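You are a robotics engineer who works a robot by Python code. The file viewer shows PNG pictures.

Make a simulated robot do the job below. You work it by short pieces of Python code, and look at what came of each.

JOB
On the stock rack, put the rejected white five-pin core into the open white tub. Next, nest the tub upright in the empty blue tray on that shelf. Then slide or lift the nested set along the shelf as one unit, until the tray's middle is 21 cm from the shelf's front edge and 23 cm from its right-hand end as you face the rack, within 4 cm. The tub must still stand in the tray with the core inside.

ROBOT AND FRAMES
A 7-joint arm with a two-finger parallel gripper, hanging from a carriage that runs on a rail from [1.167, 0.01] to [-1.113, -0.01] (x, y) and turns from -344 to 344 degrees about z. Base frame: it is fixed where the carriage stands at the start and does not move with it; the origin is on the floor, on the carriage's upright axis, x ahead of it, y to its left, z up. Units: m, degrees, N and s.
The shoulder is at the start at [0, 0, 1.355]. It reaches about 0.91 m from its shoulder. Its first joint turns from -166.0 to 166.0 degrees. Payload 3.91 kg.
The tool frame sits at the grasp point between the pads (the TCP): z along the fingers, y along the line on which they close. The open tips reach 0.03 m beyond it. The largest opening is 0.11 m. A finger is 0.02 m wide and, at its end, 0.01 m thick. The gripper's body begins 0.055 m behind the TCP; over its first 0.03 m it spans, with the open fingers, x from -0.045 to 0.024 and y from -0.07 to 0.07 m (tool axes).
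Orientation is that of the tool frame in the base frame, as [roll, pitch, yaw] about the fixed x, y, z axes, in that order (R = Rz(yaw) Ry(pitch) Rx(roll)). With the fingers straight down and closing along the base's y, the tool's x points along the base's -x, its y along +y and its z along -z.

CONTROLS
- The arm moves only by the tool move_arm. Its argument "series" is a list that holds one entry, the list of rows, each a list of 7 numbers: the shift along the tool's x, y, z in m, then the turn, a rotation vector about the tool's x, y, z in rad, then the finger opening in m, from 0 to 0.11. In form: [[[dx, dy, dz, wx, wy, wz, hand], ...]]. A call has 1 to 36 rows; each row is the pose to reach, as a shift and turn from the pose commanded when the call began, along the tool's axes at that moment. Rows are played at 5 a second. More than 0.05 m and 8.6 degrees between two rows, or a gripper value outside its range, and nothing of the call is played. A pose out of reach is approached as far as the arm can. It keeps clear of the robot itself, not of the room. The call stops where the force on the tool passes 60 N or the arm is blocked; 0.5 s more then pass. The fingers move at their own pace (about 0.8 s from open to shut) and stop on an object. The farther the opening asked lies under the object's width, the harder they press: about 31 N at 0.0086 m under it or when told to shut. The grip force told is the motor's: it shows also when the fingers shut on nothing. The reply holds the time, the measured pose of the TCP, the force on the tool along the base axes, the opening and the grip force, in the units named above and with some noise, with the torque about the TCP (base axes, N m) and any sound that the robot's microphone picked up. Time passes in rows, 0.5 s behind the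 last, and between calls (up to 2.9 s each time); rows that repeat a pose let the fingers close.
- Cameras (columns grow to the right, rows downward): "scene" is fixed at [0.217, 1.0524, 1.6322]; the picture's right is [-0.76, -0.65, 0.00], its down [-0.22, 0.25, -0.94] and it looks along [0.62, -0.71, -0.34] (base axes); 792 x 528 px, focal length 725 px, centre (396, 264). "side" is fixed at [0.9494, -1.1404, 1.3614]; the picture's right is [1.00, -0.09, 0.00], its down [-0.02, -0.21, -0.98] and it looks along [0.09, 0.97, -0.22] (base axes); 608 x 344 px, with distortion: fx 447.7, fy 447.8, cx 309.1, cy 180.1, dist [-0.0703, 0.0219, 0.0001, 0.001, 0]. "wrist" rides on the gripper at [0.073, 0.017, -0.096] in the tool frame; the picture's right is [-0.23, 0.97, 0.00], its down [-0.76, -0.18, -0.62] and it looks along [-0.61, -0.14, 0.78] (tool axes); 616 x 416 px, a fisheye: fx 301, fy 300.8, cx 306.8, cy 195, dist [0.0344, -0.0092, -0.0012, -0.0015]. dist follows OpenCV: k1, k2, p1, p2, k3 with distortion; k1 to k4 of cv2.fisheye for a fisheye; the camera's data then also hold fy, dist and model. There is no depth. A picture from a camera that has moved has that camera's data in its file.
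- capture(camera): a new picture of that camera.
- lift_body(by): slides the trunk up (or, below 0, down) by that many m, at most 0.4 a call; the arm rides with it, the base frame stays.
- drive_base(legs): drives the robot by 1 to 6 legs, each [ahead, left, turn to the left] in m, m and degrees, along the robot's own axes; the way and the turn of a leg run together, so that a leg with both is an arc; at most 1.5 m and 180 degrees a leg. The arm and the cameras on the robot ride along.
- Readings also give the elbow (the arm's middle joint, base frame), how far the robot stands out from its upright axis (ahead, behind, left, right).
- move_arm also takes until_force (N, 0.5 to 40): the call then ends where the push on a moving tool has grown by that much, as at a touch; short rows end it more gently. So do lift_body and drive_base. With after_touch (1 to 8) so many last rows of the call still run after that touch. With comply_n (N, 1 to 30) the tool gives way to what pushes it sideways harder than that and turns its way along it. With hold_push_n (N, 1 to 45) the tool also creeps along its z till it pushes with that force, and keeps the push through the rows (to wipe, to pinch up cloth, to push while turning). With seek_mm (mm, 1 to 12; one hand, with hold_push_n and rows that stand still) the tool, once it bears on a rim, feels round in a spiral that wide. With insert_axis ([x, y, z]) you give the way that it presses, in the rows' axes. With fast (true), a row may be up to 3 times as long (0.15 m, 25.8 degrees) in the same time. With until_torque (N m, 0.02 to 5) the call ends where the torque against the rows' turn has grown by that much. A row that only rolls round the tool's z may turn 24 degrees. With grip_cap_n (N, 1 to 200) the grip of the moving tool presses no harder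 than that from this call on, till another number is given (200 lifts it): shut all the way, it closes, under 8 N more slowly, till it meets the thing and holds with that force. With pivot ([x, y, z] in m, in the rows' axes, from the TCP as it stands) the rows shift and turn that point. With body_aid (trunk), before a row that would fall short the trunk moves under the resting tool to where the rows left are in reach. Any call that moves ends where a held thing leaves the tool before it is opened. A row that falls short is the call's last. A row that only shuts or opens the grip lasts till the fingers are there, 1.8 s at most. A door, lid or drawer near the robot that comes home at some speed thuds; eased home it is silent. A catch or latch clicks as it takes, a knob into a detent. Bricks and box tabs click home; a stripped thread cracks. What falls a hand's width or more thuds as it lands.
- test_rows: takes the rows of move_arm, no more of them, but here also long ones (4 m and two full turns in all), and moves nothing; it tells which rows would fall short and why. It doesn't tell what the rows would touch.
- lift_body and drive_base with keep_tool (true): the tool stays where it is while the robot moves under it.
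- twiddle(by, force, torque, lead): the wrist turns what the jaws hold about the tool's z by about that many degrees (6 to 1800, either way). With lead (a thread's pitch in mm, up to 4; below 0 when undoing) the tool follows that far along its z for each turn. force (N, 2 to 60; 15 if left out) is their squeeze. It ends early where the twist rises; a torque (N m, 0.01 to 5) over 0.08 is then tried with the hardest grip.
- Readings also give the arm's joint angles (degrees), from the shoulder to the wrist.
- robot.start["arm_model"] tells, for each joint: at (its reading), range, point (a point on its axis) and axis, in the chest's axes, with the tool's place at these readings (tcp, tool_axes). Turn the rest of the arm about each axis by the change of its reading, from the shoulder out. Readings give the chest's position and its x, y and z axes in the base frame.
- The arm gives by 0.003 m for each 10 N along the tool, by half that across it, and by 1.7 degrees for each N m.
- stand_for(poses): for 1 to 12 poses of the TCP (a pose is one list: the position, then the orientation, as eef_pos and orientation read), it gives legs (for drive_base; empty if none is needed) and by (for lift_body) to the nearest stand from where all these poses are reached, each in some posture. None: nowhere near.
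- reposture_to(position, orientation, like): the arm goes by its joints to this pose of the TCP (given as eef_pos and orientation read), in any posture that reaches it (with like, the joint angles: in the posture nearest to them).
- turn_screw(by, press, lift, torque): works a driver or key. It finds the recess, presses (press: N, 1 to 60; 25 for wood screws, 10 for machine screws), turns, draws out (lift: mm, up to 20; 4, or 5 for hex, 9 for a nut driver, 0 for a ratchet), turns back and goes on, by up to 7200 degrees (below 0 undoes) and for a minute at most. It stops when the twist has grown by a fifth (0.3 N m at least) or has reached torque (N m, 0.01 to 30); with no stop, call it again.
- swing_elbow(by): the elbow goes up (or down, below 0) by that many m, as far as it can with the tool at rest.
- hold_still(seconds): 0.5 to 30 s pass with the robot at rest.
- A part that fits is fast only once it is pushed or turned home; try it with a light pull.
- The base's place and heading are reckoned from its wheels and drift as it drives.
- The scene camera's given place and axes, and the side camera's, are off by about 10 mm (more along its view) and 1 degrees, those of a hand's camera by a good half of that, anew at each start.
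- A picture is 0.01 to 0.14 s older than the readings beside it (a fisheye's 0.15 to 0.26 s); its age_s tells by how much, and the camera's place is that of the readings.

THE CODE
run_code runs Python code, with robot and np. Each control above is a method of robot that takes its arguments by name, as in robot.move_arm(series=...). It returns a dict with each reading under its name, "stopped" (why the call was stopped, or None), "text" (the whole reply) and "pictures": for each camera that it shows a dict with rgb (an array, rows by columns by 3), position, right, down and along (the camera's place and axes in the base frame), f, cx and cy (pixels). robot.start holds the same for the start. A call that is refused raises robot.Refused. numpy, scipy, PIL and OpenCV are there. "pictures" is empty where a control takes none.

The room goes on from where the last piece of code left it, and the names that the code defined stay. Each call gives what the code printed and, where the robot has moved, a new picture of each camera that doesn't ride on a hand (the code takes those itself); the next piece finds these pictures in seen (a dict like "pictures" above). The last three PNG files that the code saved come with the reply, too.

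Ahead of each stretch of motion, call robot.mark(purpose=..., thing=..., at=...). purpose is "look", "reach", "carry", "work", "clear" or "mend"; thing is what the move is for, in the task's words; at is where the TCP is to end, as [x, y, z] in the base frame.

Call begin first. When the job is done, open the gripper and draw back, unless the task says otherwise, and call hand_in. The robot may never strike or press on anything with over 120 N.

Request:
begin()

```text
The code runs in /workdir/runs/start0.
t: 0.0
eef_pos: [0.5398, 0.0618, 1.1577]
orientation: [-180.0, 0.0, -179.9]
wrist_force: [0.5, -0.2, 0.6]
torque: [-0.02, -0.01, 0.04]
grip_width: 0.11
grip_force: 0.1
joint angles: [32.2, 66.8, -63.1, 91.2, 64.8, -115.2, 47.6]
elbow: [0.2991, -0.1488, 1.2293]
trunk travel left (down, up): [-0.277, 0.303]
robot x, y, heading: [0.0004, 0.0008, 0.1]
stands out: [0.595, 0.098, 0.133, 0.233]
chest position: [-0.0004, -0.0002, 1.3542]
chest axes: [[1.0, 0.0, 0.0], [0.0, 1.0, 0.0], [0.0, 0.0, 1.0]]
at 0 s; pictures: scene, side
```

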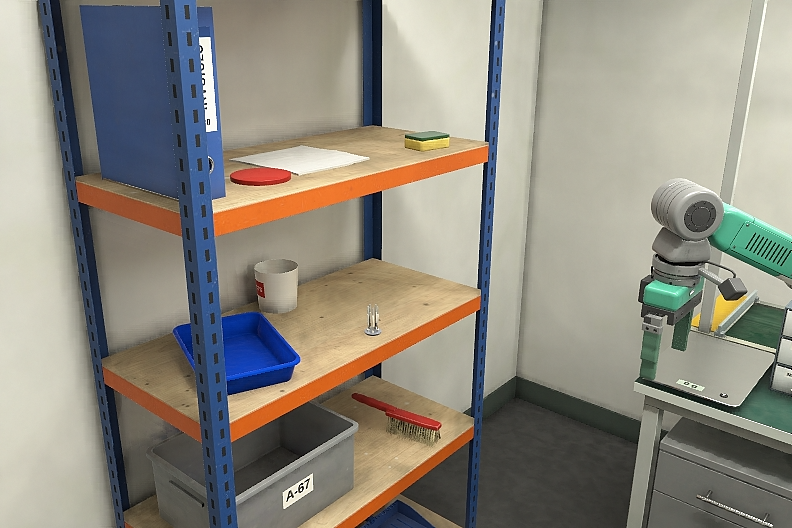

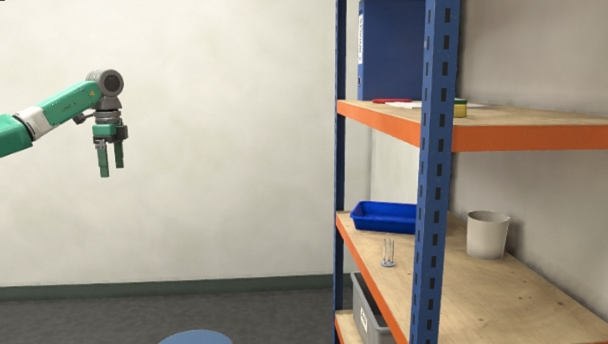

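```python
import json
from PIL import Image
s=robot.start
print(s.keys())
for k,v in s.items():
    if k not in('pictures','text'): print(k,v)
for k,p in s['pictures'].items():
    print(k,{a:b for a,b in p.items() if a!='rgb'})
w=robot.capture(camera='wrist')
print(w.keys())
p=w['pictures']['wrist']; print({a:b for a,b in p.items() if a!='rgb'})
Image.fromarray(p['rgb']).save('w0.png')
Image.fromarray(s['pictures']['scene']['rgb']).crop((80,220,510,470)).resize((1720,1000),Image.LANCZOS).save('s0.png')
Image.fromarray(s['pictures']['side']['rgb']).crop((320,170,608,344)).resize((1440,870),Image.LANCZOS).save('d0.png')
```

```text
dict_keys(['stopped', 'text', 't', 'eef_pos', 'orientation', 'wrist_force', 'torque', 'grip_width', 'grip_force', 'joint angles', 'elbow', 'trunk travel left (down, up)', 'robot x, y, heading', 'stands out', 'chest position', 'chest axes', 'pictures', 'arm_model'])
stopped None
t 0.0
eef_pos [0.5398, 0.0618, 1.1577]
orientation [-180.0, 0.0, -179.9]
wrist_force [0.5, -0.2, 0.6]
torque [-0.02, -0.01, 0.04]
grip_width 0.11
grip_force 0.1
joint angles [32.2, 66.8, -63.1, 91.2, 64.8, -115.2, 47.6]
elbow [0.2991, -0.1488, 1.2293]
trunk travel left (down, up) [-0.277, 0.303]
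robot x, y, heading [0.0004, 0.0008, 0.1]
stands out [0.595, 0.098, 0.133, 0.233]
chest position [-0.0004, -0.0002, 1.3542]
chest axes [[1.0, 0.0, 0.0], [0.0, 1.0, 0.0], [0.0, 0.0, 1.0]]
arm_model {'at': [32.21, 66.75, -63.06, 91.24, 64.76, -115.17, 47.64], 'range': [[-164.0, 164.0], [-66.0, 124.0], [-147.0, 147.0], [2.0, 147.0], [-164.0, 164.0], [-115.0, 115.0], [-172.0, 172.0]], 'point': [[0.0, 0.0, 0.1028], [0.0, 0.0, 0.0], [0.0829, -0.0522, -0.0421], [0.3, -0.1494, -0.1247], [0.3968, -0.0935, -0.0924], [0.5395, 0.0633, 0.0071], [0.5395, 0.0632, -0.0629]], 'axis': [[0.0, 0.0, -1.0], [-0.533, -0.8461, 0.0], [0.7774, -0.4897, -0.3947], [0.0563, -0.5709, 0.8191], [0.6095, 0.6694, 0.4247], [0.7393, -0.6734, 0.0004], [-0.0001, -0.0007, -1.0]], 'slides': [False, False, False, False, False, False, False], 'tcp': [0.5395, 0.0631, -0.1979], 'tool_axes': [[-1.0, -0.0005, 0.0001], [-0.0005, 1.0, -0.0007], [-0.0001, -0.0007, -1.0]]}
scene {'position': array([0.217 , 1.0524, 1.6322]), 'right': array([-0.7557, -0.6549,  0.    ]), 'down': array([-0.2209,  0.2549, -0.9414]), 'along': array([ 0.6165, -0.7115, -0.3372]), 'f': 725.3, 'cx': 396.0, 'cy': 264.0, 'age_s': 0.045}
wrist {'position': array([0.4655, 0.0804, 1.2535]), 'right': array([ 0.227 ,  0.9739, -0.0019]), 'down': array([ 0.762 , -0.1763,  0.6232]), 'along': array([ 0.6065, -0.1429, -0.7821]), 'f': 301.0, 'cx': 306.8, 'cy': 195.0, 'fy': 300.8, 'dist': array([ 0.0344, -0.0092, -0.0012, -0.0015]), 'model': 'fisheye', 'age_s': 0.197}
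side {'position': array([ 0.9494, -1.1404,  1.3614]), 'right': array([ 0.9959, -0.0907,  0.    ]), 'down': array([-0.0195, -0.2146, -0.9765]), 'along': array([ 0.0886,  0.9725, -0.2155]), 'f': 447.7, 'cx': 309.1, 'cy': 180.1, 'fy': 447.8, 'dist': array([-0.0703,  0.0219,  0.0001,  0.001 ,  0.    ]), 'model': 'radial', 'age_s': 0.049}
dict_keys(['stopped', 'text', 'taken', 'pictures'])
{'position': array([0.4655, 0.0804, 1.2535]), 'right': array([ 0.227 ,  0.9739, -0.0019]), 'down': array([ 0.762 , -0.1763,  0.6232]), 'along': array([ 0.6065, -0.1429, -0.7821]), 'f': 301.0, 'cx': 306.8, 'cy': 195.0, 'fy': 300.8, 'dist': array([ 0.0344, -0.0092, -0.0012, -0.0015]), 'model': 'fisheye', 'age_s': 0.197}
at 0 s; pictures: w0.png, s0.png, d0.png
```

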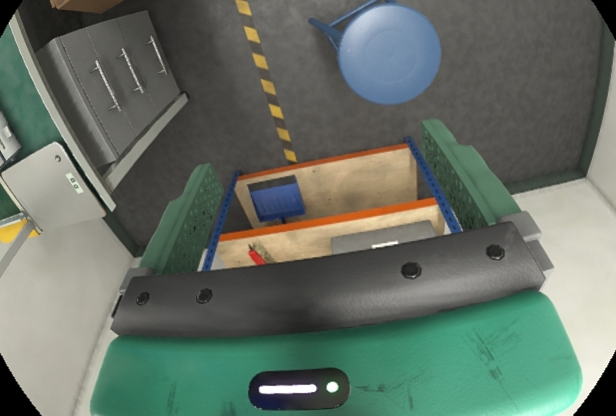

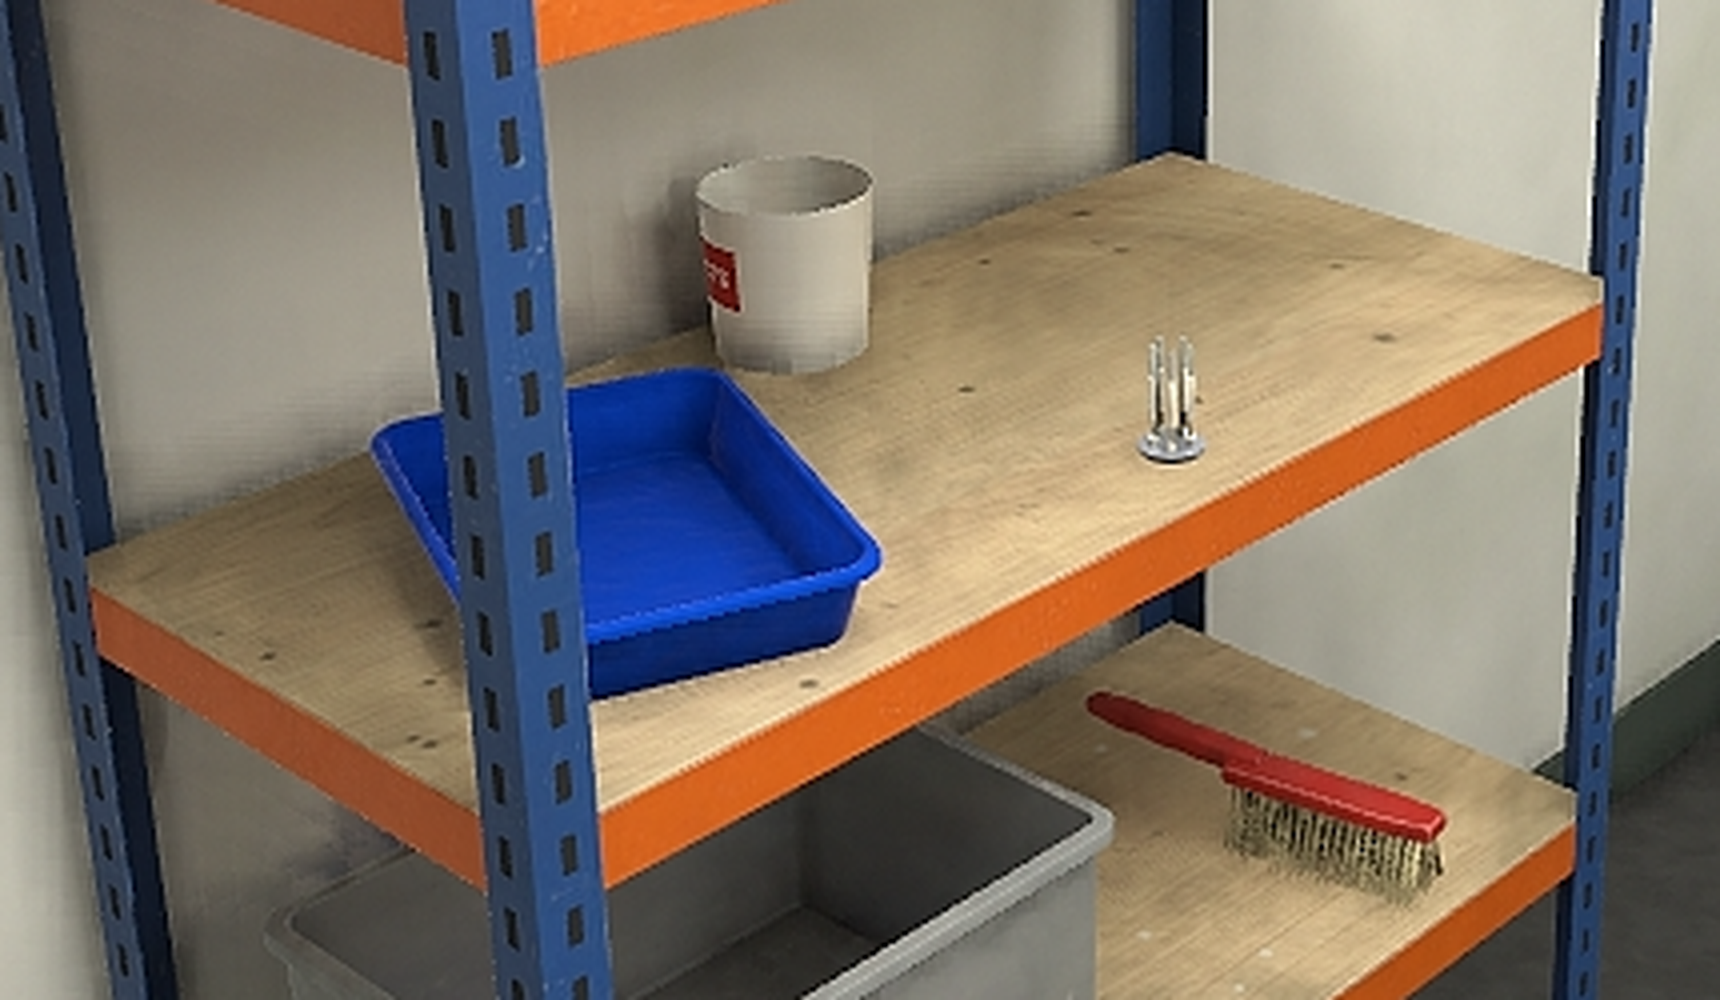

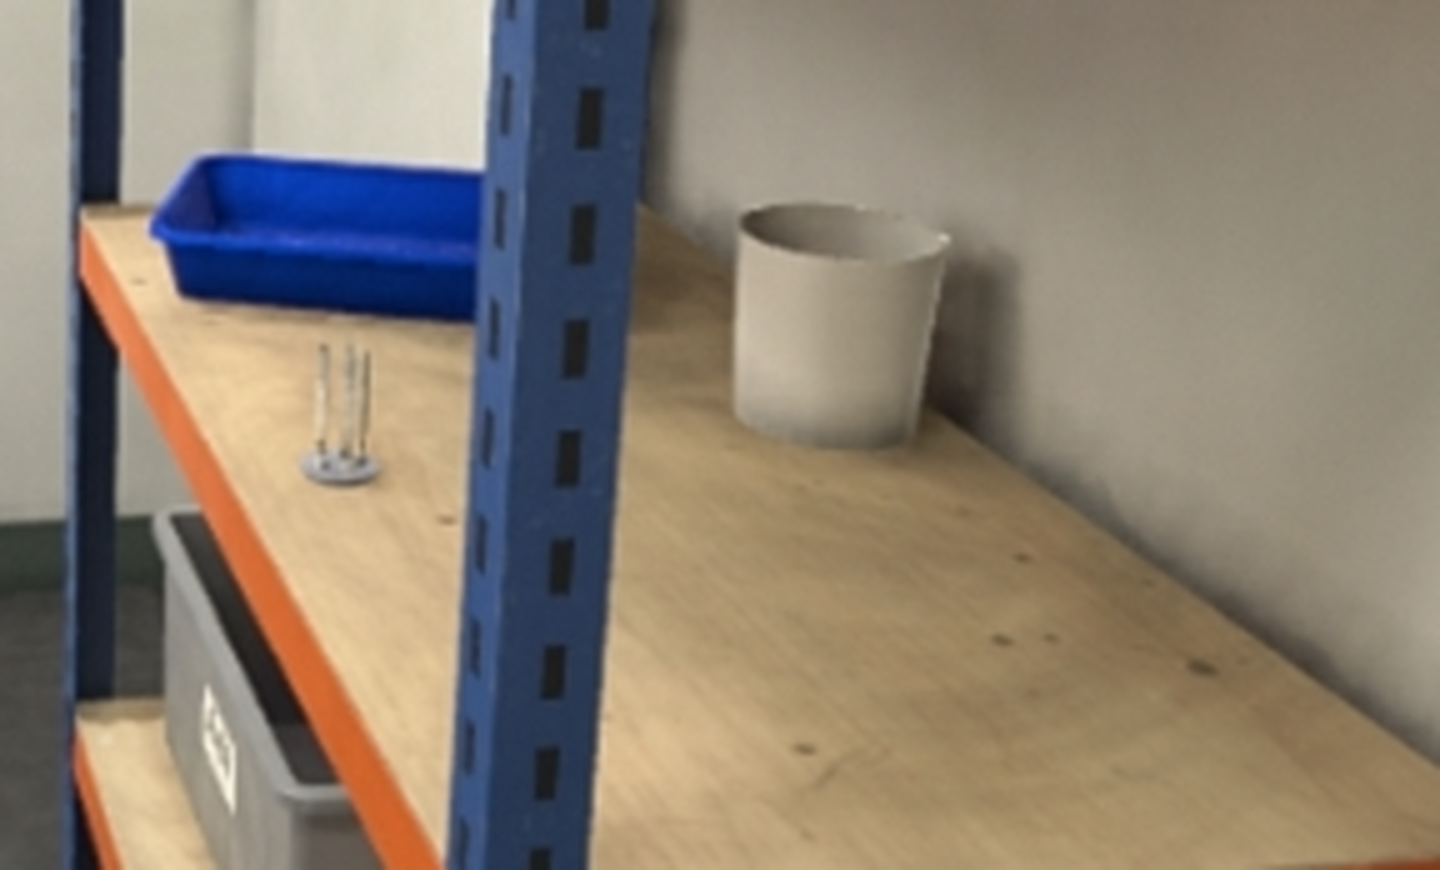

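```python
import cv2
from scipy.spatial.transform import Rotation as Rot
from scipy.optimize import least_squares
from PIL import ImageDraw
def cap(c,n=1):
    ims=[]
    for i in range(n):
        p=robot.capture(camera=c)['pictures'][c]; ims.append(p['rgb'].astype(float))
    p=dict(p); p['rgb']=np.mean(ims,0).round().astype(np.uint8); return p
def Kof(p): return np.array([[p['f'],0,p['cx']],[0,p.get('fy',p['f']),p['cy']],[0,0,1.]])
def Rof(p): return np.array([p['right'],p['down'],p['along']],float)
def ray(p,uv):
    uv=np.array(uv,float).reshape(-1,1,2)
    if p.get('model')=='fisheye': n=cv2.fisheye.undistortPoints(uv,Kof(p),np.array(p['dist'],float))
    else: n=cv2.undistortPoints(uv,Kof(p),np.array(p.get('dist',np.zeros(5)),float))
    n=n.reshape(-1,2); d=np.c_[n,np.ones(len(n))]@Rof(p)
    d/=np.linalg.norm(d,axis=1)[:,None]
    return d[0] if len(d)==1 else d
def proj(p,X):
    X=np.array(X,float).reshape(-1,3); c=(X-p['position'])@Rof(p).T
    if p.get('model')=='fisheye':
        r=np.hypot(c[:,0],c[:,1]); th=np.arctan2(r,c[:,2]); k=p['dist']
        td=th*(1+k[0]*th**2+k[1]*th**4+k[2]*th**6+k[3]*th**8)
        u=np.c_[p['f']*td*c[:,0]/r+p['cx'],p['fy']*td*c[:,1]/r+p['cy']]
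    else:
        u=cv2.projectPoints(c,np.zeros(3),np.zeros(3),Kof(p),np.array(p.get('dist',np.zeros(5)),float))[0].reshape(-1,2)
    return u[0] if len(u)==1 else u
def tri(obs):
    A=np.zeros((3,3));b=np.zeros(3)
    for p,uv in obs:
        d=ray(p,uv);M=np.eye(3)-np.outer(d,d);A+=M;b+=M@p['position']
    X=np.linalg.solve(A,b)
    return X,[np.round(proj(p,X)-uv,1) for p,uv in obs]
def onz(p,uv,z):
    d=ray(p,uv); 
    if d.ndim==1: return p['position']+d*(z-p['position'][2])/d[2]
    return p['position']+d*((z-p['position'][2])/d[:,2])[:,None]
def crop(p,box,k,name,pts=None,lines=None,grid=10):
    x0,y0,x1,y1=box
    im=Image.fromarray(p['rgb']).crop(box).resize(((x1-x0)*k,(y1-y0)*k),Image.BICUBIC)
    d=ImageDraw.Draw(im)
    f=lambda u:((u[0]-x0+.5)*k,(u[1]-y0+.5)*k)
    if grid:
        for x in range((x0//grid+1)*grid,x1,grid):
            X=f((x,0))[0]; d.line([(X,0),(X,8)],fill='yellow'); d.text((X+2,8),str(x),fill='yellow')
        for y in range((y0//grid+1)*grid,y1,grid):
            Y=f((0,y))[1]; d.line([(0,Y),(8,Y)],fill='yellow'); d.text((10,Y-5),str(y),fill='yellow')
    if pts is not None:
        for u in np.array(pts).reshape(-1,2):
            X,Y=f(u); d.ellipse([X-2,Y-2,X+2,Y+2],fill='magenta')
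    if lines is not None:
        for l in lines: d.line([f(u) for u in l],fill='lime',width=1)
    im.save(name)
S0=cap('scene',8);D0=cap('side',8);W0=cap('wrist',4)
crop(S0,(90,240,320,460),6,'a.png');crop(S0,(300,230,500,380),7,'b.png');crop(D0,(325,180,525,300),7,'c.png')
```

```text
at 0 s; pictures: a.png, b.png, c.png
```

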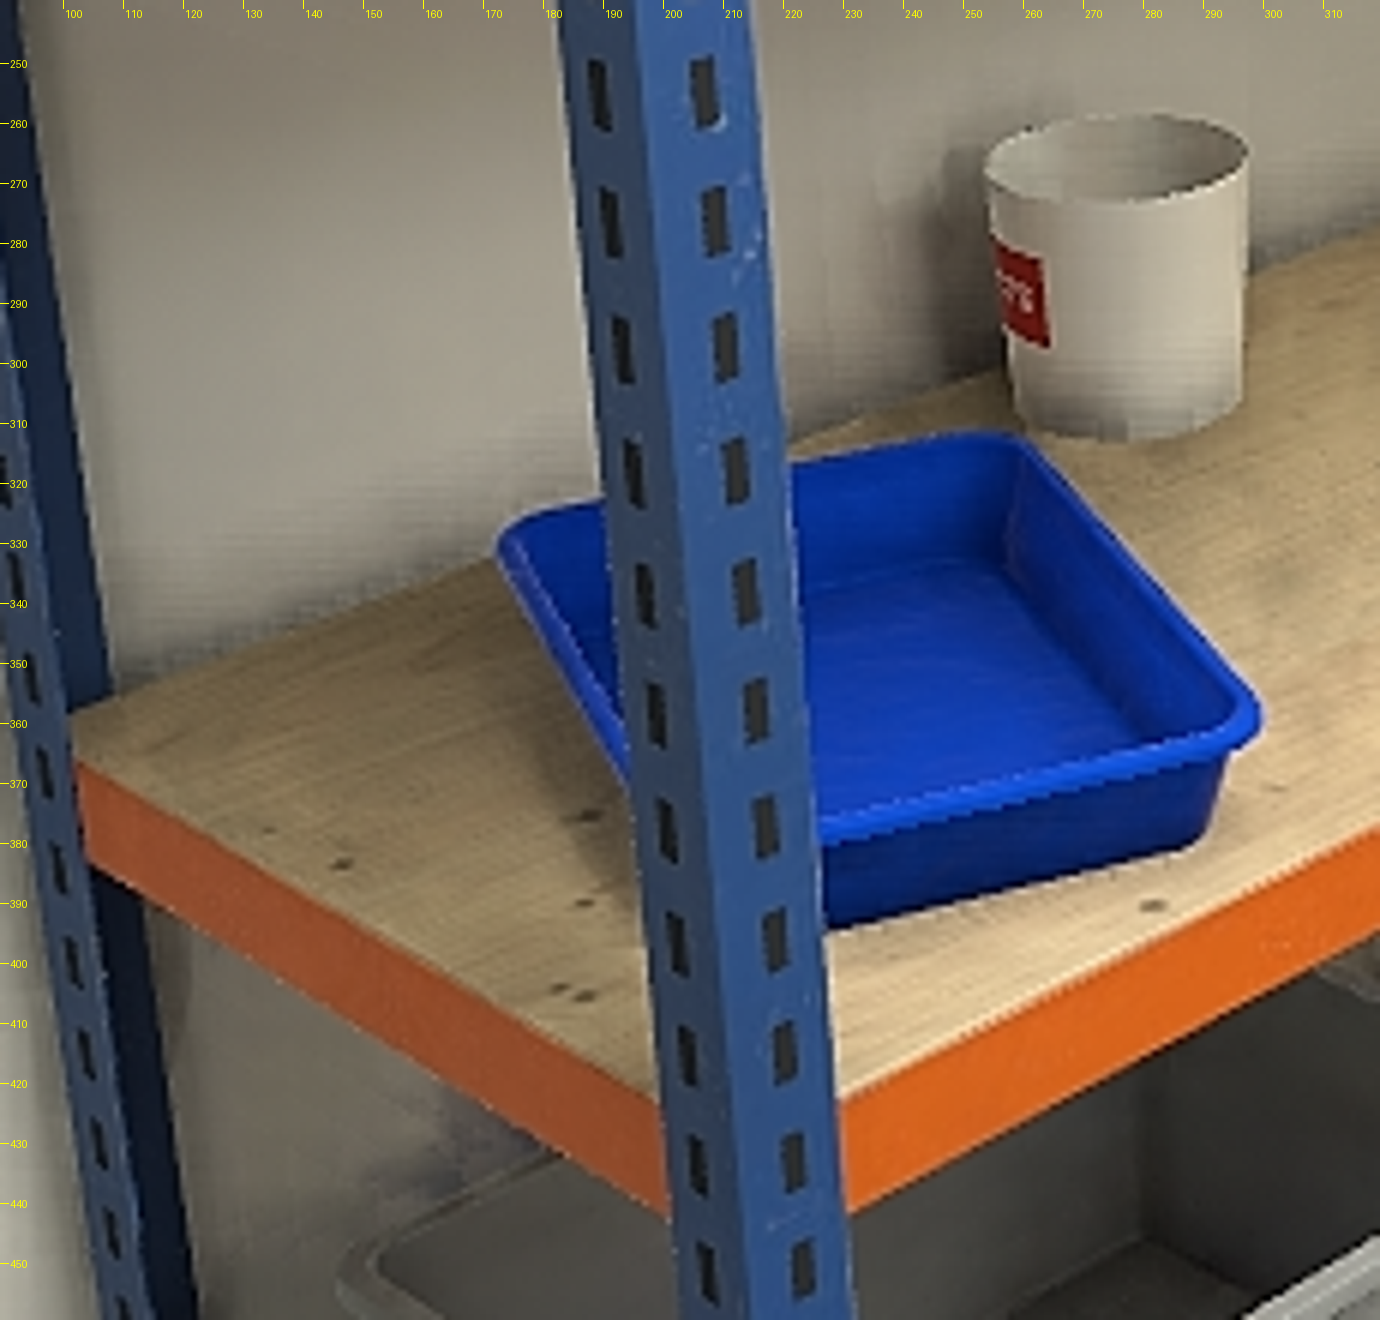

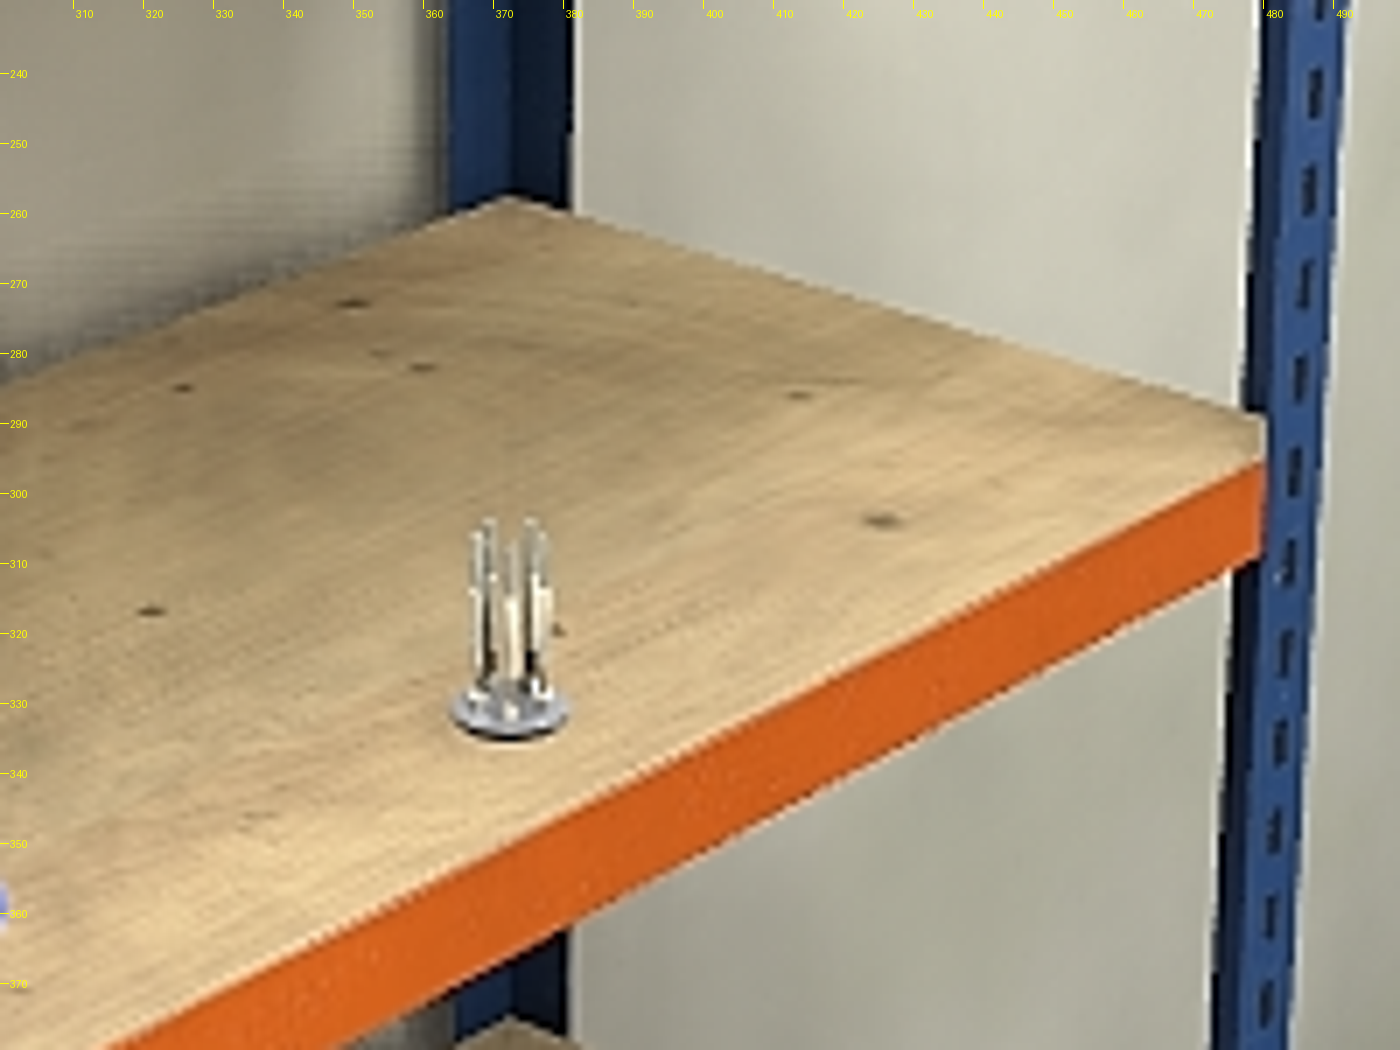

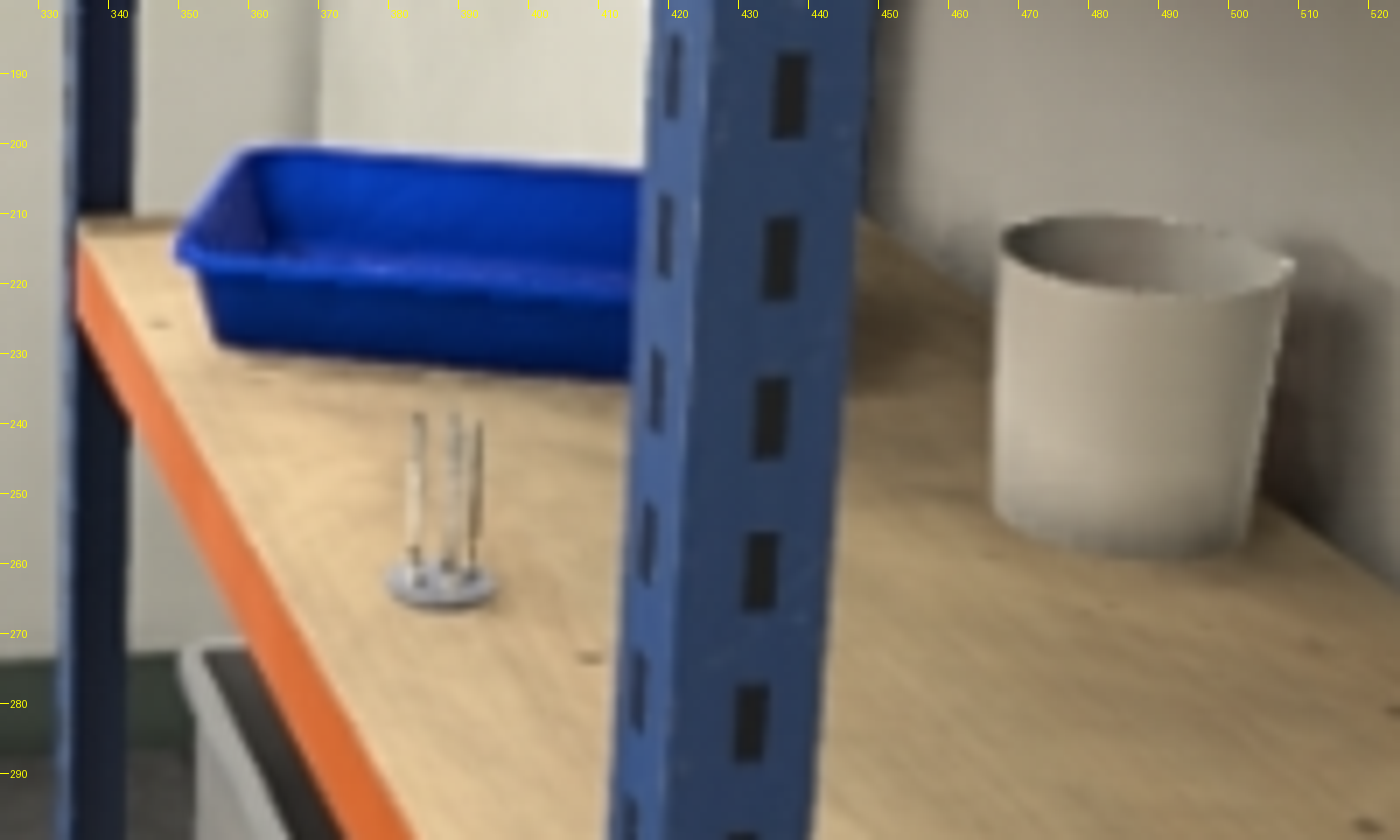

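```python
pairs={'corebase':((372.4,330.5),(387.5,262.3)),'coretop':((372.3,305),(388.4,238.8)),'tubtop':((275.5,265.7),(488.3,215.8)),
'k1':((281.6,390.3),(347.2,225.8)),'k2':((350,272.8),(559.7,302.7)),'k3':((325.7,285),(524,281)),'k4':((360,282),(519.8,297.4)),'k5':((413.7,286),(480.5,319.3)),'k6':((379,319.6),(408.7,273.4))}
for k,(a,b) in pairs.items():
    X,e=tri([(S0,a),(D0,b)]);print(k,X.round(4),e)
def poseof(r): return np.array(r['eef_pos']),Rot.from_euler('xyz',r['orientation'],degrees=True).as_matrix()
P,R=poseof(s)
tips=[P+R@np.array([x,y,0.03]) for x in(-.01,.01) for y in(-.065,-.055,.055,.065)]
crop(S0,(620,270,720,400),8,'a.png',proj(S0,tips));crop(D0,(75,110,145,190),12,'b.png',proj(D0,tips))
crop(D0,(320,80,608,344),5,'c.png')
```

```text
corebase [ 1.258  -0.0743  0.9099] [array([2.6, 3.5]), array([ 2.5, -3. ])]
coretop [ 1.2574 -0.0735  0.9744] [array([2.4, 3.6]), array([ 2.4, -3.1])]
tubtop [ 1.5453 -0.0299  1.0141] [array([1.5, 3.4]), array([ 1.6, -3. ])]
k1 [1.2078 0.2441 0.907 ] [array([3.1, 4.4]), array([ 2.1, -2.5])]
k2 [ 1.5754 -0.3227  0.9053] [array([1.7, 3.1]), array([ 2.5, -3.9])]
k3 [ 1.5578 -0.2105  0.9056] [array([1.8, 3.3]), array([ 2.3, -3.6])]
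k4 [ 1.5026 -0.2881  0.9054] [array([1.9, 3.3]), array([ 2.7, -4. ])]
k5 [ 1.3739 -0.3655  0.9039] [array([2.3, 3.3]), array([ 3.3, -4.3])]
k6 [ 1.2951 -0.1378  0.9053] [array([2.4, 3.4]), array([ 2.6, -3.2])]
at 0 s; pictures: a.png, b.png, c.png
```

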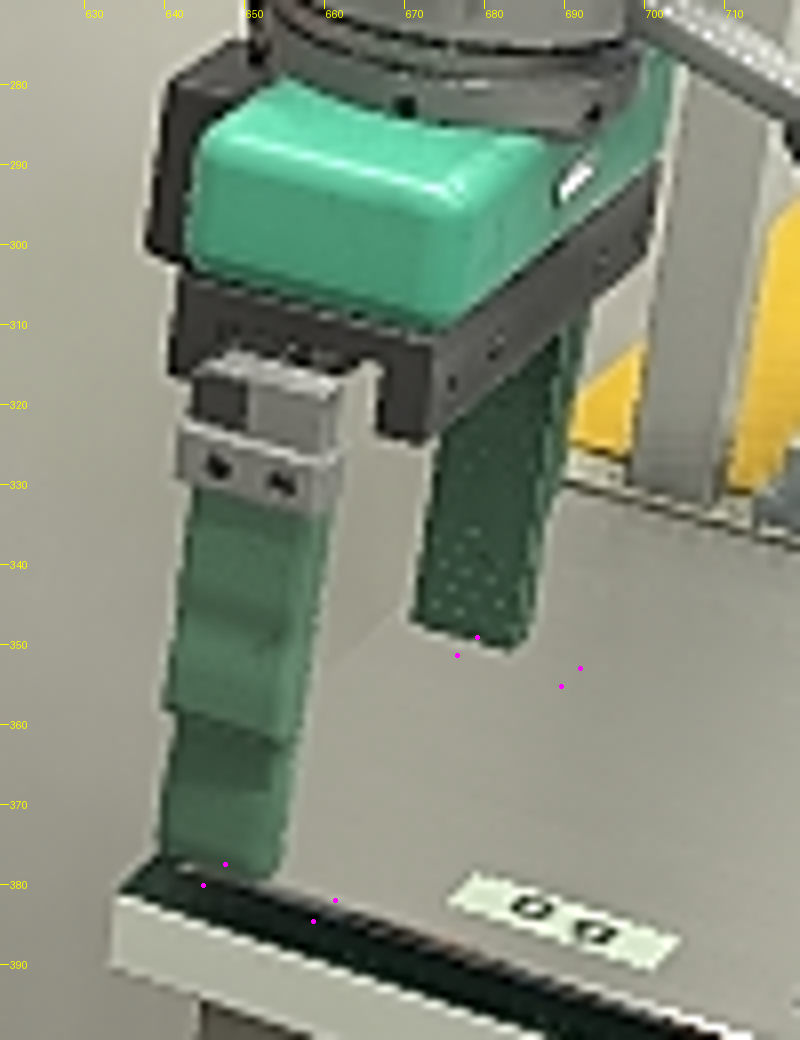

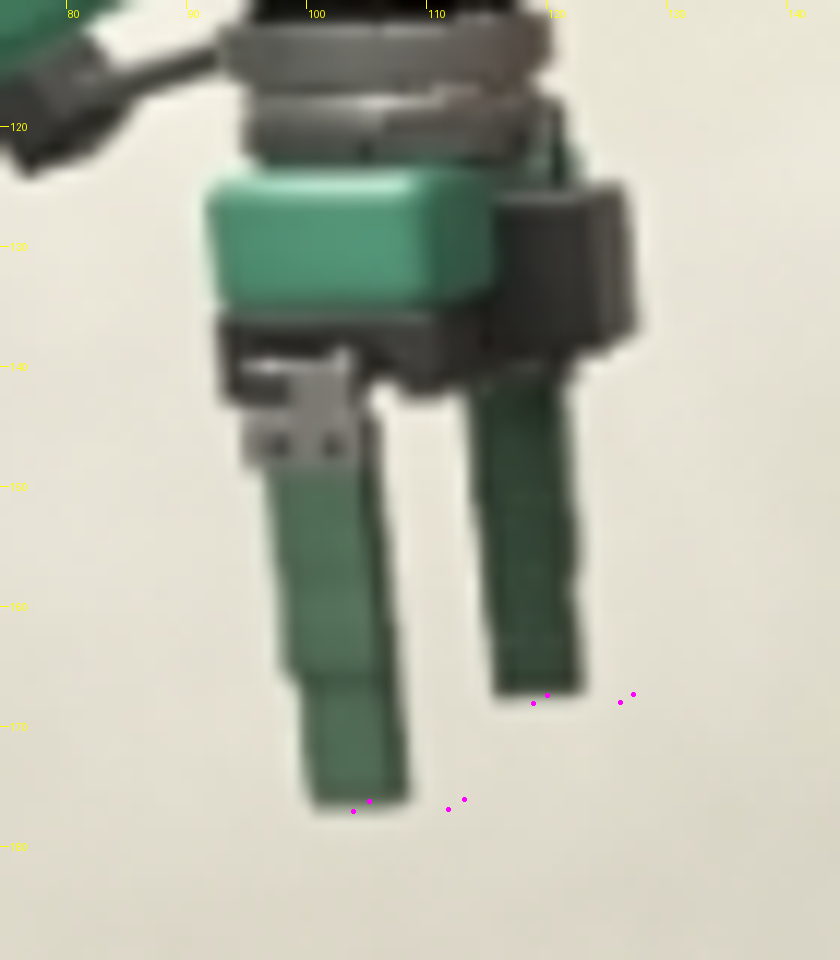

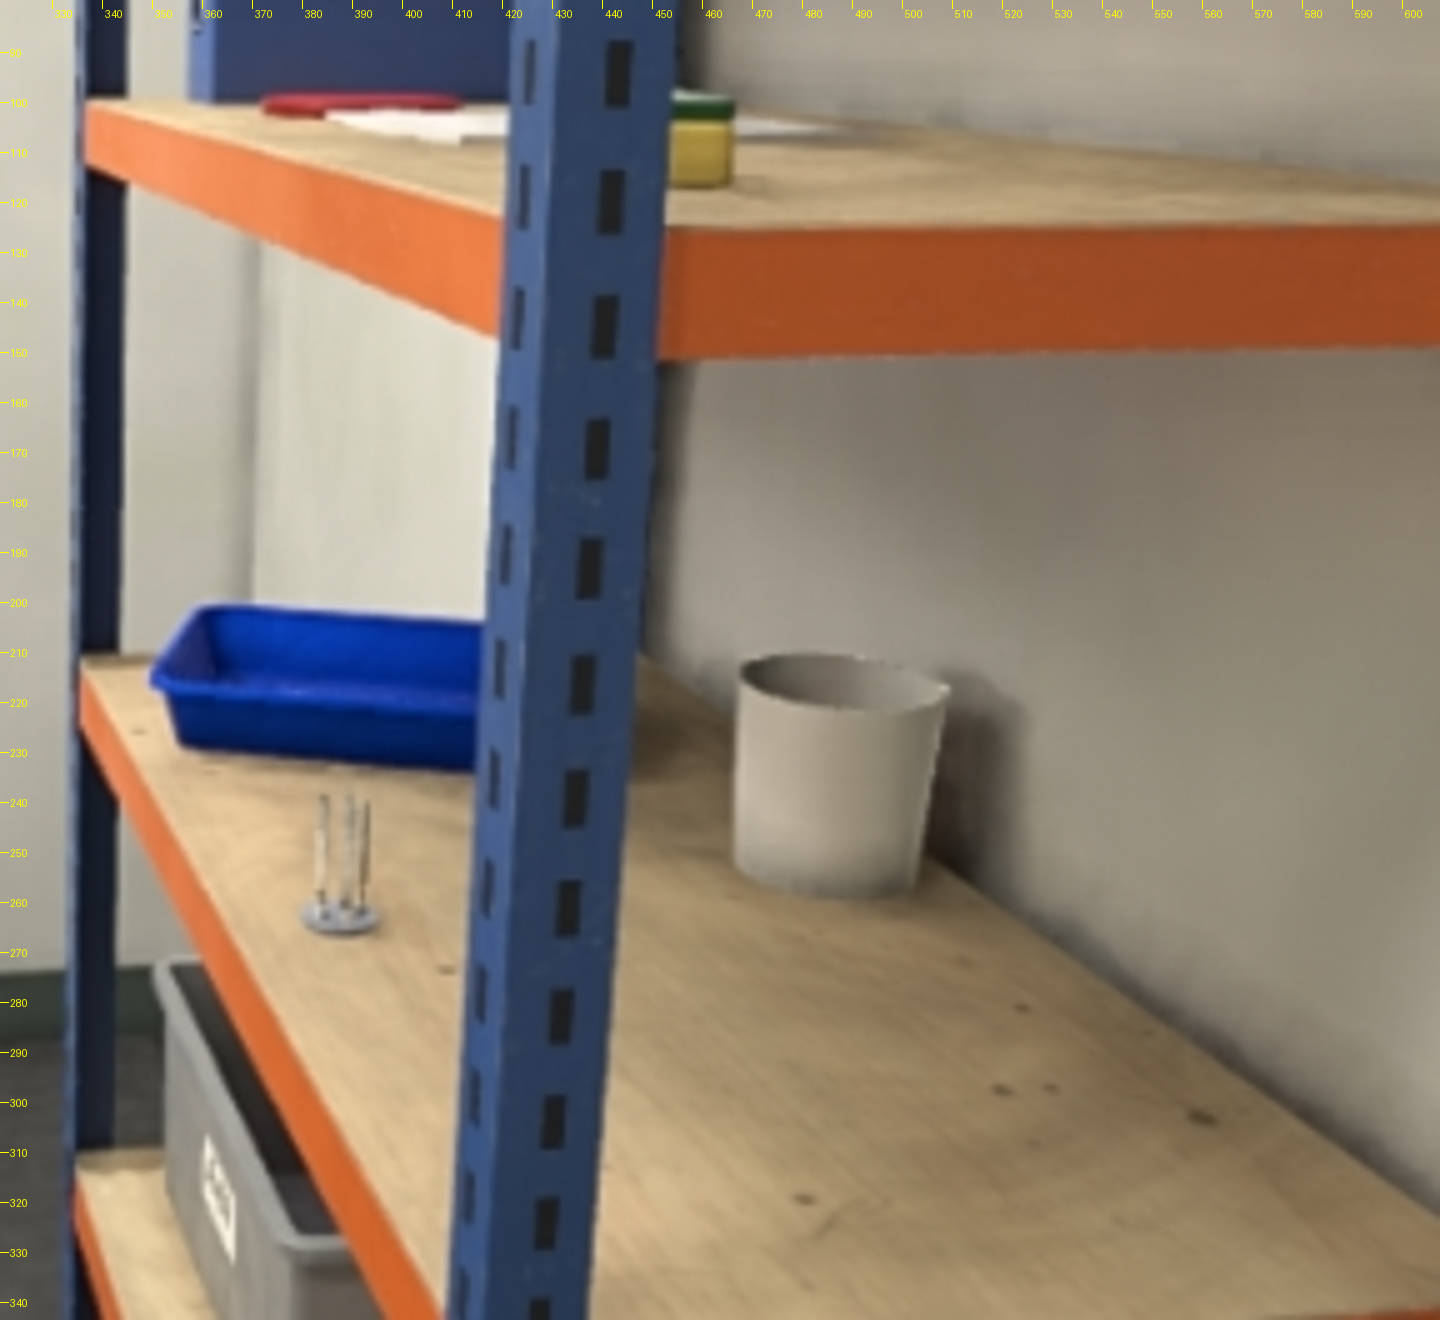

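```python
def adj(p,c):
    q=dict(p); Rm=Rot.from_rotvec(c[3:6]).as_matrix()
    q['position']=p['position']+c[:3]
    for k in('right','down','along'): q[k]=Rm@p[k]
    return q
known=[('S',P+R@[-.01,-.055*np.sign(R[1,1]),.03],None)]
# tool x -> base ?
print(R.round(2))
def tp(P,R,bx,by): return P+np.array([bx,by,-.03])
known=[('S',tp(P,R,.01,-.055),(670.6,347.2)),('S',tp(P,R,-.01,-.055),(683.6,351)),('S',tp(P,R,-.01,.065),(652.3,380.5)),('S',tp(P,R,.01,.065),(639,376)),
('D',tp(P,R,-.01,-.065),(100.3,176.9)),('D',tp(P,R,.01,-.055),(109,176)),('D',tp(P,R,-.01,.055),(115.6,167.7)),('D',tp(P,R,.01,.065),(123.5,167))]
# lines: (cam, kind, level, uv)
lines=[('S','front','z1',(229.2,422.8)),('S','front','z1',(319.5,377.3)),('S','front','z1',(479.8,295.4)),('S','front','z1b',(230.8,442)),('S','front','z1b',(479.5,308.8)),
('S','left','z1',(102,365.7)),('S','left','z1',(199.5,422.8)),('S','right','z1',(372.6,257.4)),('S','right','z1',(479.8,288.5)),('S','back','z1',(372.6,257.4)),('S','back','z1',(101.2,358.7)),
('D','front','z1',(335.9,213.9)),('D','front','z1',(408.5,339.1)),('D','front','z1b',(335.5,223.9)),('D','front','z1b',(396.5,343.1)),('D','back','z1',(447.9,210.9)),('D','back','z1',(607.1,322.5)),('D','left','z1',(336.5,210.9)),('D','right','z1',(607.1,341.3)),
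('D','front','z2',(336.9,100.1)),('D','front','z2',(419.9,123.3)),('D','front','z2b',(336.5,111.9)),('D','front','z2b',(419.1,147.5)),('D','right','z2',(453.1,124.9)),('D','right','z2',(607.1,124.5)),('D','right','z2b',(451.5,151.7)),('D','right','z2b',(607.1,148.5)),
('S','front','z2',(214,213)),('S','front','z2',(488,145)),('S','front','z2b',(216,235.5)),('S','front','z2b',(487.5,160.5)),('S','right','z2',(373,125)),('S','back','z2',(373,125))]
names=list(pairs)
def rackline(rk,kind,lv):
    x0,y0,ps,Dp,Wd,z1,z2,hb=rk
    z={'z1':z1,'z1b':z1-hb,'z2':z2,'z2b':z2-hb}[lv]
    ex=np.array([np.cos(ps),np.sin(ps),0]);ey=np.array([-np.sin(ps),np.cos(ps),0]);o=np.array([x0,y0,z])
    return {'front':(o,ey),'back':(o+Dp*ex,ey),'left':(o+Wd/2*ey,ex),'right':(o-Wd/2*ey,ex)}[kind]
def res(v):
    C={'S':adj(S0,v[:6]),'D':adj(D0,v[6:12])};rk=v[12:20];X=v[20:].reshape(-1,3);r=[]
    for c in(v[:6],v[6:12]): r+=list(c[:3]/.01)+list(c[3:]/.012)
    for c,Xk,uv in known: r+=list((proj(C[c],Xk)-uv)/.6)
    for i,n in enumerate(names):
        r+=list((proj(C['S'],X[i])-pairs[n][0])/.4)+list((proj(C['D'],X[i])-pairs[n][1])/.4)
        if n[0]=='k': r.append((X[i,2]-rk[5])/.0005)
    for c,kind,lv,uv in lines:
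        o,e=rackline(rk,kind,lv);n=np.cross(o-C[c]['position'],e);n/=np.linalg.norm(n)
        r.append(n@ray(C[c],uv)*C[c]['f']/.6)
    return np.array(r)
v0=np.r_[np.zeros(12),1.18,0,0,.45,1,.905,1.3,.04,np.concatenate([tri([(S0,a),(D0,b)])[0] for a,b in pairs.values()])]
o=least_squares(res,v0,x_scale=.01);v=o.x
sd=np.sqrt(np.diag(np.linalg.inv(o.jac.T@o.jac)))
print(v[:12].round(4),'\nrack',v[12:20].round(4),sd[12:20].round(4),np.abs(o.fun).max(),o.cost)
for n,X in zip(names,v[20:].reshape(-1,3)):print(n,X.round(4))
cS,cD=v[:6].copy(),v[6:12].copy();S=adj(S0,cS);D=adj(D0,cD);rk=v[12:20].copy()
print(o.fun.round(1))
```

```text
[[-1. -0.  0.]
 [-0.  1. -0.]
 [-0. -0. -1.]]
[ 0.0026 -0.0026 -0.0082 -0.0039  0.0081 -0.0061  0.0046 -0.0028  0.0026
 -0.0038  0.0032 -0.0055] 
rack [ 1.1979 -0.041   0.0111  0.4123  0.8948  0.8979  1.2959  0.0401] [0.0039 0.0041 0.0045 0.0032 0.0053 0.0021 0.0017 0.0007] 2.517625389901837 12.242974534834422
corebase [ 1.2583 -0.0885  0.9027]
coretop [ 1.2582 -0.0884  0.9672]
tubtop [ 1.5457 -0.0468  1.0052]
k1 [1.2111 0.2302 0.8981]
k2 [ 1.5723 -0.3384  0.8981]
k3 [ 1.5557 -0.2265  0.8979]
k4 [ 1.5001 -0.3036  0.8981]
k5 [ 1.3711 -0.3799  0.8979]
k6 [ 1.2947 -0.1521  0.8981]
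[ 0.3 -0.3 -0.8 -0.3  0.7 -0.5  0.5 -0.3  0.3 -0.3  0.3 -0.5  0.1  0.4
  0.1  0.5  0.2 -0.4 -0.5 -0.5 -0.3  0.   0.6 -0.1 -0.5  0.3  0.2  0.
 -0.  -0.  -0.   0.   0.1  0.1  0.1 -0.1 -0.1 -0.1 -0.1  0.2  0.3  0.6
  0.6 -0.3  0.2 -0.2  0.1 -0.1  0.3  0.2  0.1  0.1  0.1 -0.1  0.   0.1
  0.7  0.2 -0.   0.3  0.4  0.6  0.3 -0.4 -0.  -0.2  0.1 -0.1  0.4  0.3
  0.3 -0.7 -0.9 -0.3 -0.4 -0.3  0.1 -0.7 -0.4 -0.2 -0.1  0.2  2.5  0.4
 -1.6 -0.2  0.5  0.7  0.9  0.3 -1.1  0.4 -0.3 -0.9  0.1  0.3 -0.5 -0.5
 -0.2  0.6  0.6 -0.1 -0.2]
at 0 s; pictures: none, as the robot has not moved
```

```python
zs=rk[5]
def circ(c,r,z,n=72):
    t=np.linspace(0,2*np.pi,n);return np.c_[c[0]+r*np.cos(t),c[1]+r*np.sin(t),np.full(n,z)]
def rrect(c,yaw,L,W,rad,z,n=8):
    pts=[]
    for i,(sx,sy) in enumerate([(1,1),(-1,1),(-1,-1),(1,-1)]):
        for t in np.linspace(i*np.pi/2,(i+1)*np.pi/2,n):
            pts.append([sx*(L/2-rad)+rad*np.cos(t),sy*(W/2-rad)+rad*np.sin(t)])
    pts=np.array(pts+[pts[0]]);Rm=np.array([[np.cos(yaw),-np.sin(yaw)],[np.sin(yaw),np.cos(yaw)]])
    return np.c_[pts@Rm.T+c[:2],np.full(len(pts),z)]
def dpoly(poly,uv):
    a=poly[:-1];b=poly[1:];ab=b-a;out=[]
    for u in np.array(uv,float).reshape(-1,2):
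        t=np.clip(((u-a)*ab).sum(1)/((ab**2).sum(1)+1e-12),0,1);q=a+t[:,None]*ab;d=np.linalg.norm(q-u,axis=1);i=d.argmin()
        out.append(d[i]*np.sign(ab[i,0]*(u-a[i])[1]-ab[i,1]*(u-a[i])[0]))
    return np.array(out)
def un(box,k,pts): return np.array(pts,float)/k-.5+box[:2]
A=lambda pts:un((90,240),6,pts); Cc=lambda pts:un((325,180),7,pts)
def rt(v):
    x,y,r1,r0,h=v
    return np.r_[dpoly(proj(S,circ((x,y),r1,zs+h)),A([(984,165),(1249,152),(1130,114),(1110,203),(1020,190),(1220,182)])),
     dpoly(proj(D,circ((x,y),r1,zs+h)),Cc([(1000,241),(1296,266),(1110,214),(1180,295),(1080,281)])),
     dpoly(proj(S,circ((x,y),r0,zs)),A([(1016,408),(1120,442),(1200,429),(1243,396)])),
     dpoly(proj(D,circ((x,y),r0,zs)),Cc([(993,503),(1060,545),(1150,561),(1245,540)]))]
o=least_squares(rt,[1.545,-.047,.055,.05,.107],x_scale=.01);tub=o.x;print('tub',tub.round(4),o.fun.round(1))
def ry(v):
    x,y,ps,L,W,h,ins,rad=v;c=np.array([x,y])
    top=rrect(c,ps,L,W,rad,zs+h);bot=rrect(c,ps,L-2*ins,W-2*ins,max(rad-ins,.005),zs)
    return np.r_[dpoly(proj(S,top),A([(497,545),(530,513),(600,498),(795,464),(950,434),(1010,432),(1100,510),(1240,668),(1263,712),(560,660),(625,770)])),
     dpoly(proj(S,top),A([(830,833),(1200,755)]))*.5,
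     dpoly(proj(D,top),Cc([(175,248),(210,190),(262,146),(400,153),(640,171)])),dpoly(proj(D,top),Cc([(300,268),(630,293)]))*.5,
     dpoly(proj(S,bot),A([(830,931),(1000,893),(1180,851)])),dpoly(proj(D,bot),Cc([(230,349),(400,364),(628,381)]))]
o=least_squares(ry,[1.35,.22,-.25,.28,.2,.055,.015,.02],x_scale=.01);tray=o.x;print('tray',tray.round(4),o.fun.round(1))
def trayl(t):
    x,y,ps,L,W,h,ins,rad=t;c=np.array([x,y]);return [rrect(c,ps,L,W,rad,zs+h),rrect(c,ps,L-2*ins,W-2*ins,max(rad-ins,.005),zs)]
core=np.array([1.2583,-.0885])
L3=trayl(tray)+[circ(tub,tub[2],zs+tub[4]),circ(tub,tub[3],zs),circ(core,.0205,zs+.004),circ(core,.0125,zs+.069)]
crop(S,(160,245,395,405),6,'a.png',lines=[proj(S,l) for l in L3]);crop(D,(325,180,525,300),7,'b.png',lines=[proj(D,l) for l in L3])
a=Image.fromarray(S['rgb']).crop((355,295,390,342)).resize((700,940),Image.BICUBIC);b=Image.fromarray(D['rgb']).crop((370,228,405,275)).resize((700,940),Image.BICUBIC)
im=Image.new('RGB',(1400,940));im.paste(a,(0,0));im.paste(b,(700,0));im.save('c.png')
```

```text
tub [ 1.5449 -0.0468  0.0542  0.0477  0.1079] [ 0.1  0.  -0.3  0.2 -0.3  0.3 -0.2  0.3 -0.1 -0.2 -0.3 -0.1  0.1  0.2
  0.1  0.1 -0.3 -0.1 -0.1]
tray [ 1.372   0.2192 -0.3732  0.2893  0.2045  0.0488  0.0234  0.0296] [ 0.1  0.3  0.  -0.4 -0.1  0.2  0.2  0.2 -0.1  0.1 -0.3  0.1  0.5 -0.2
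 -0.6  0.1  0.1 -0.2 -0.1 -0.2 -0.1  0.3  0.3 -0.3 -0.3 -0.6]
at 0 s; pictures: a.png, b.png, c.png
```

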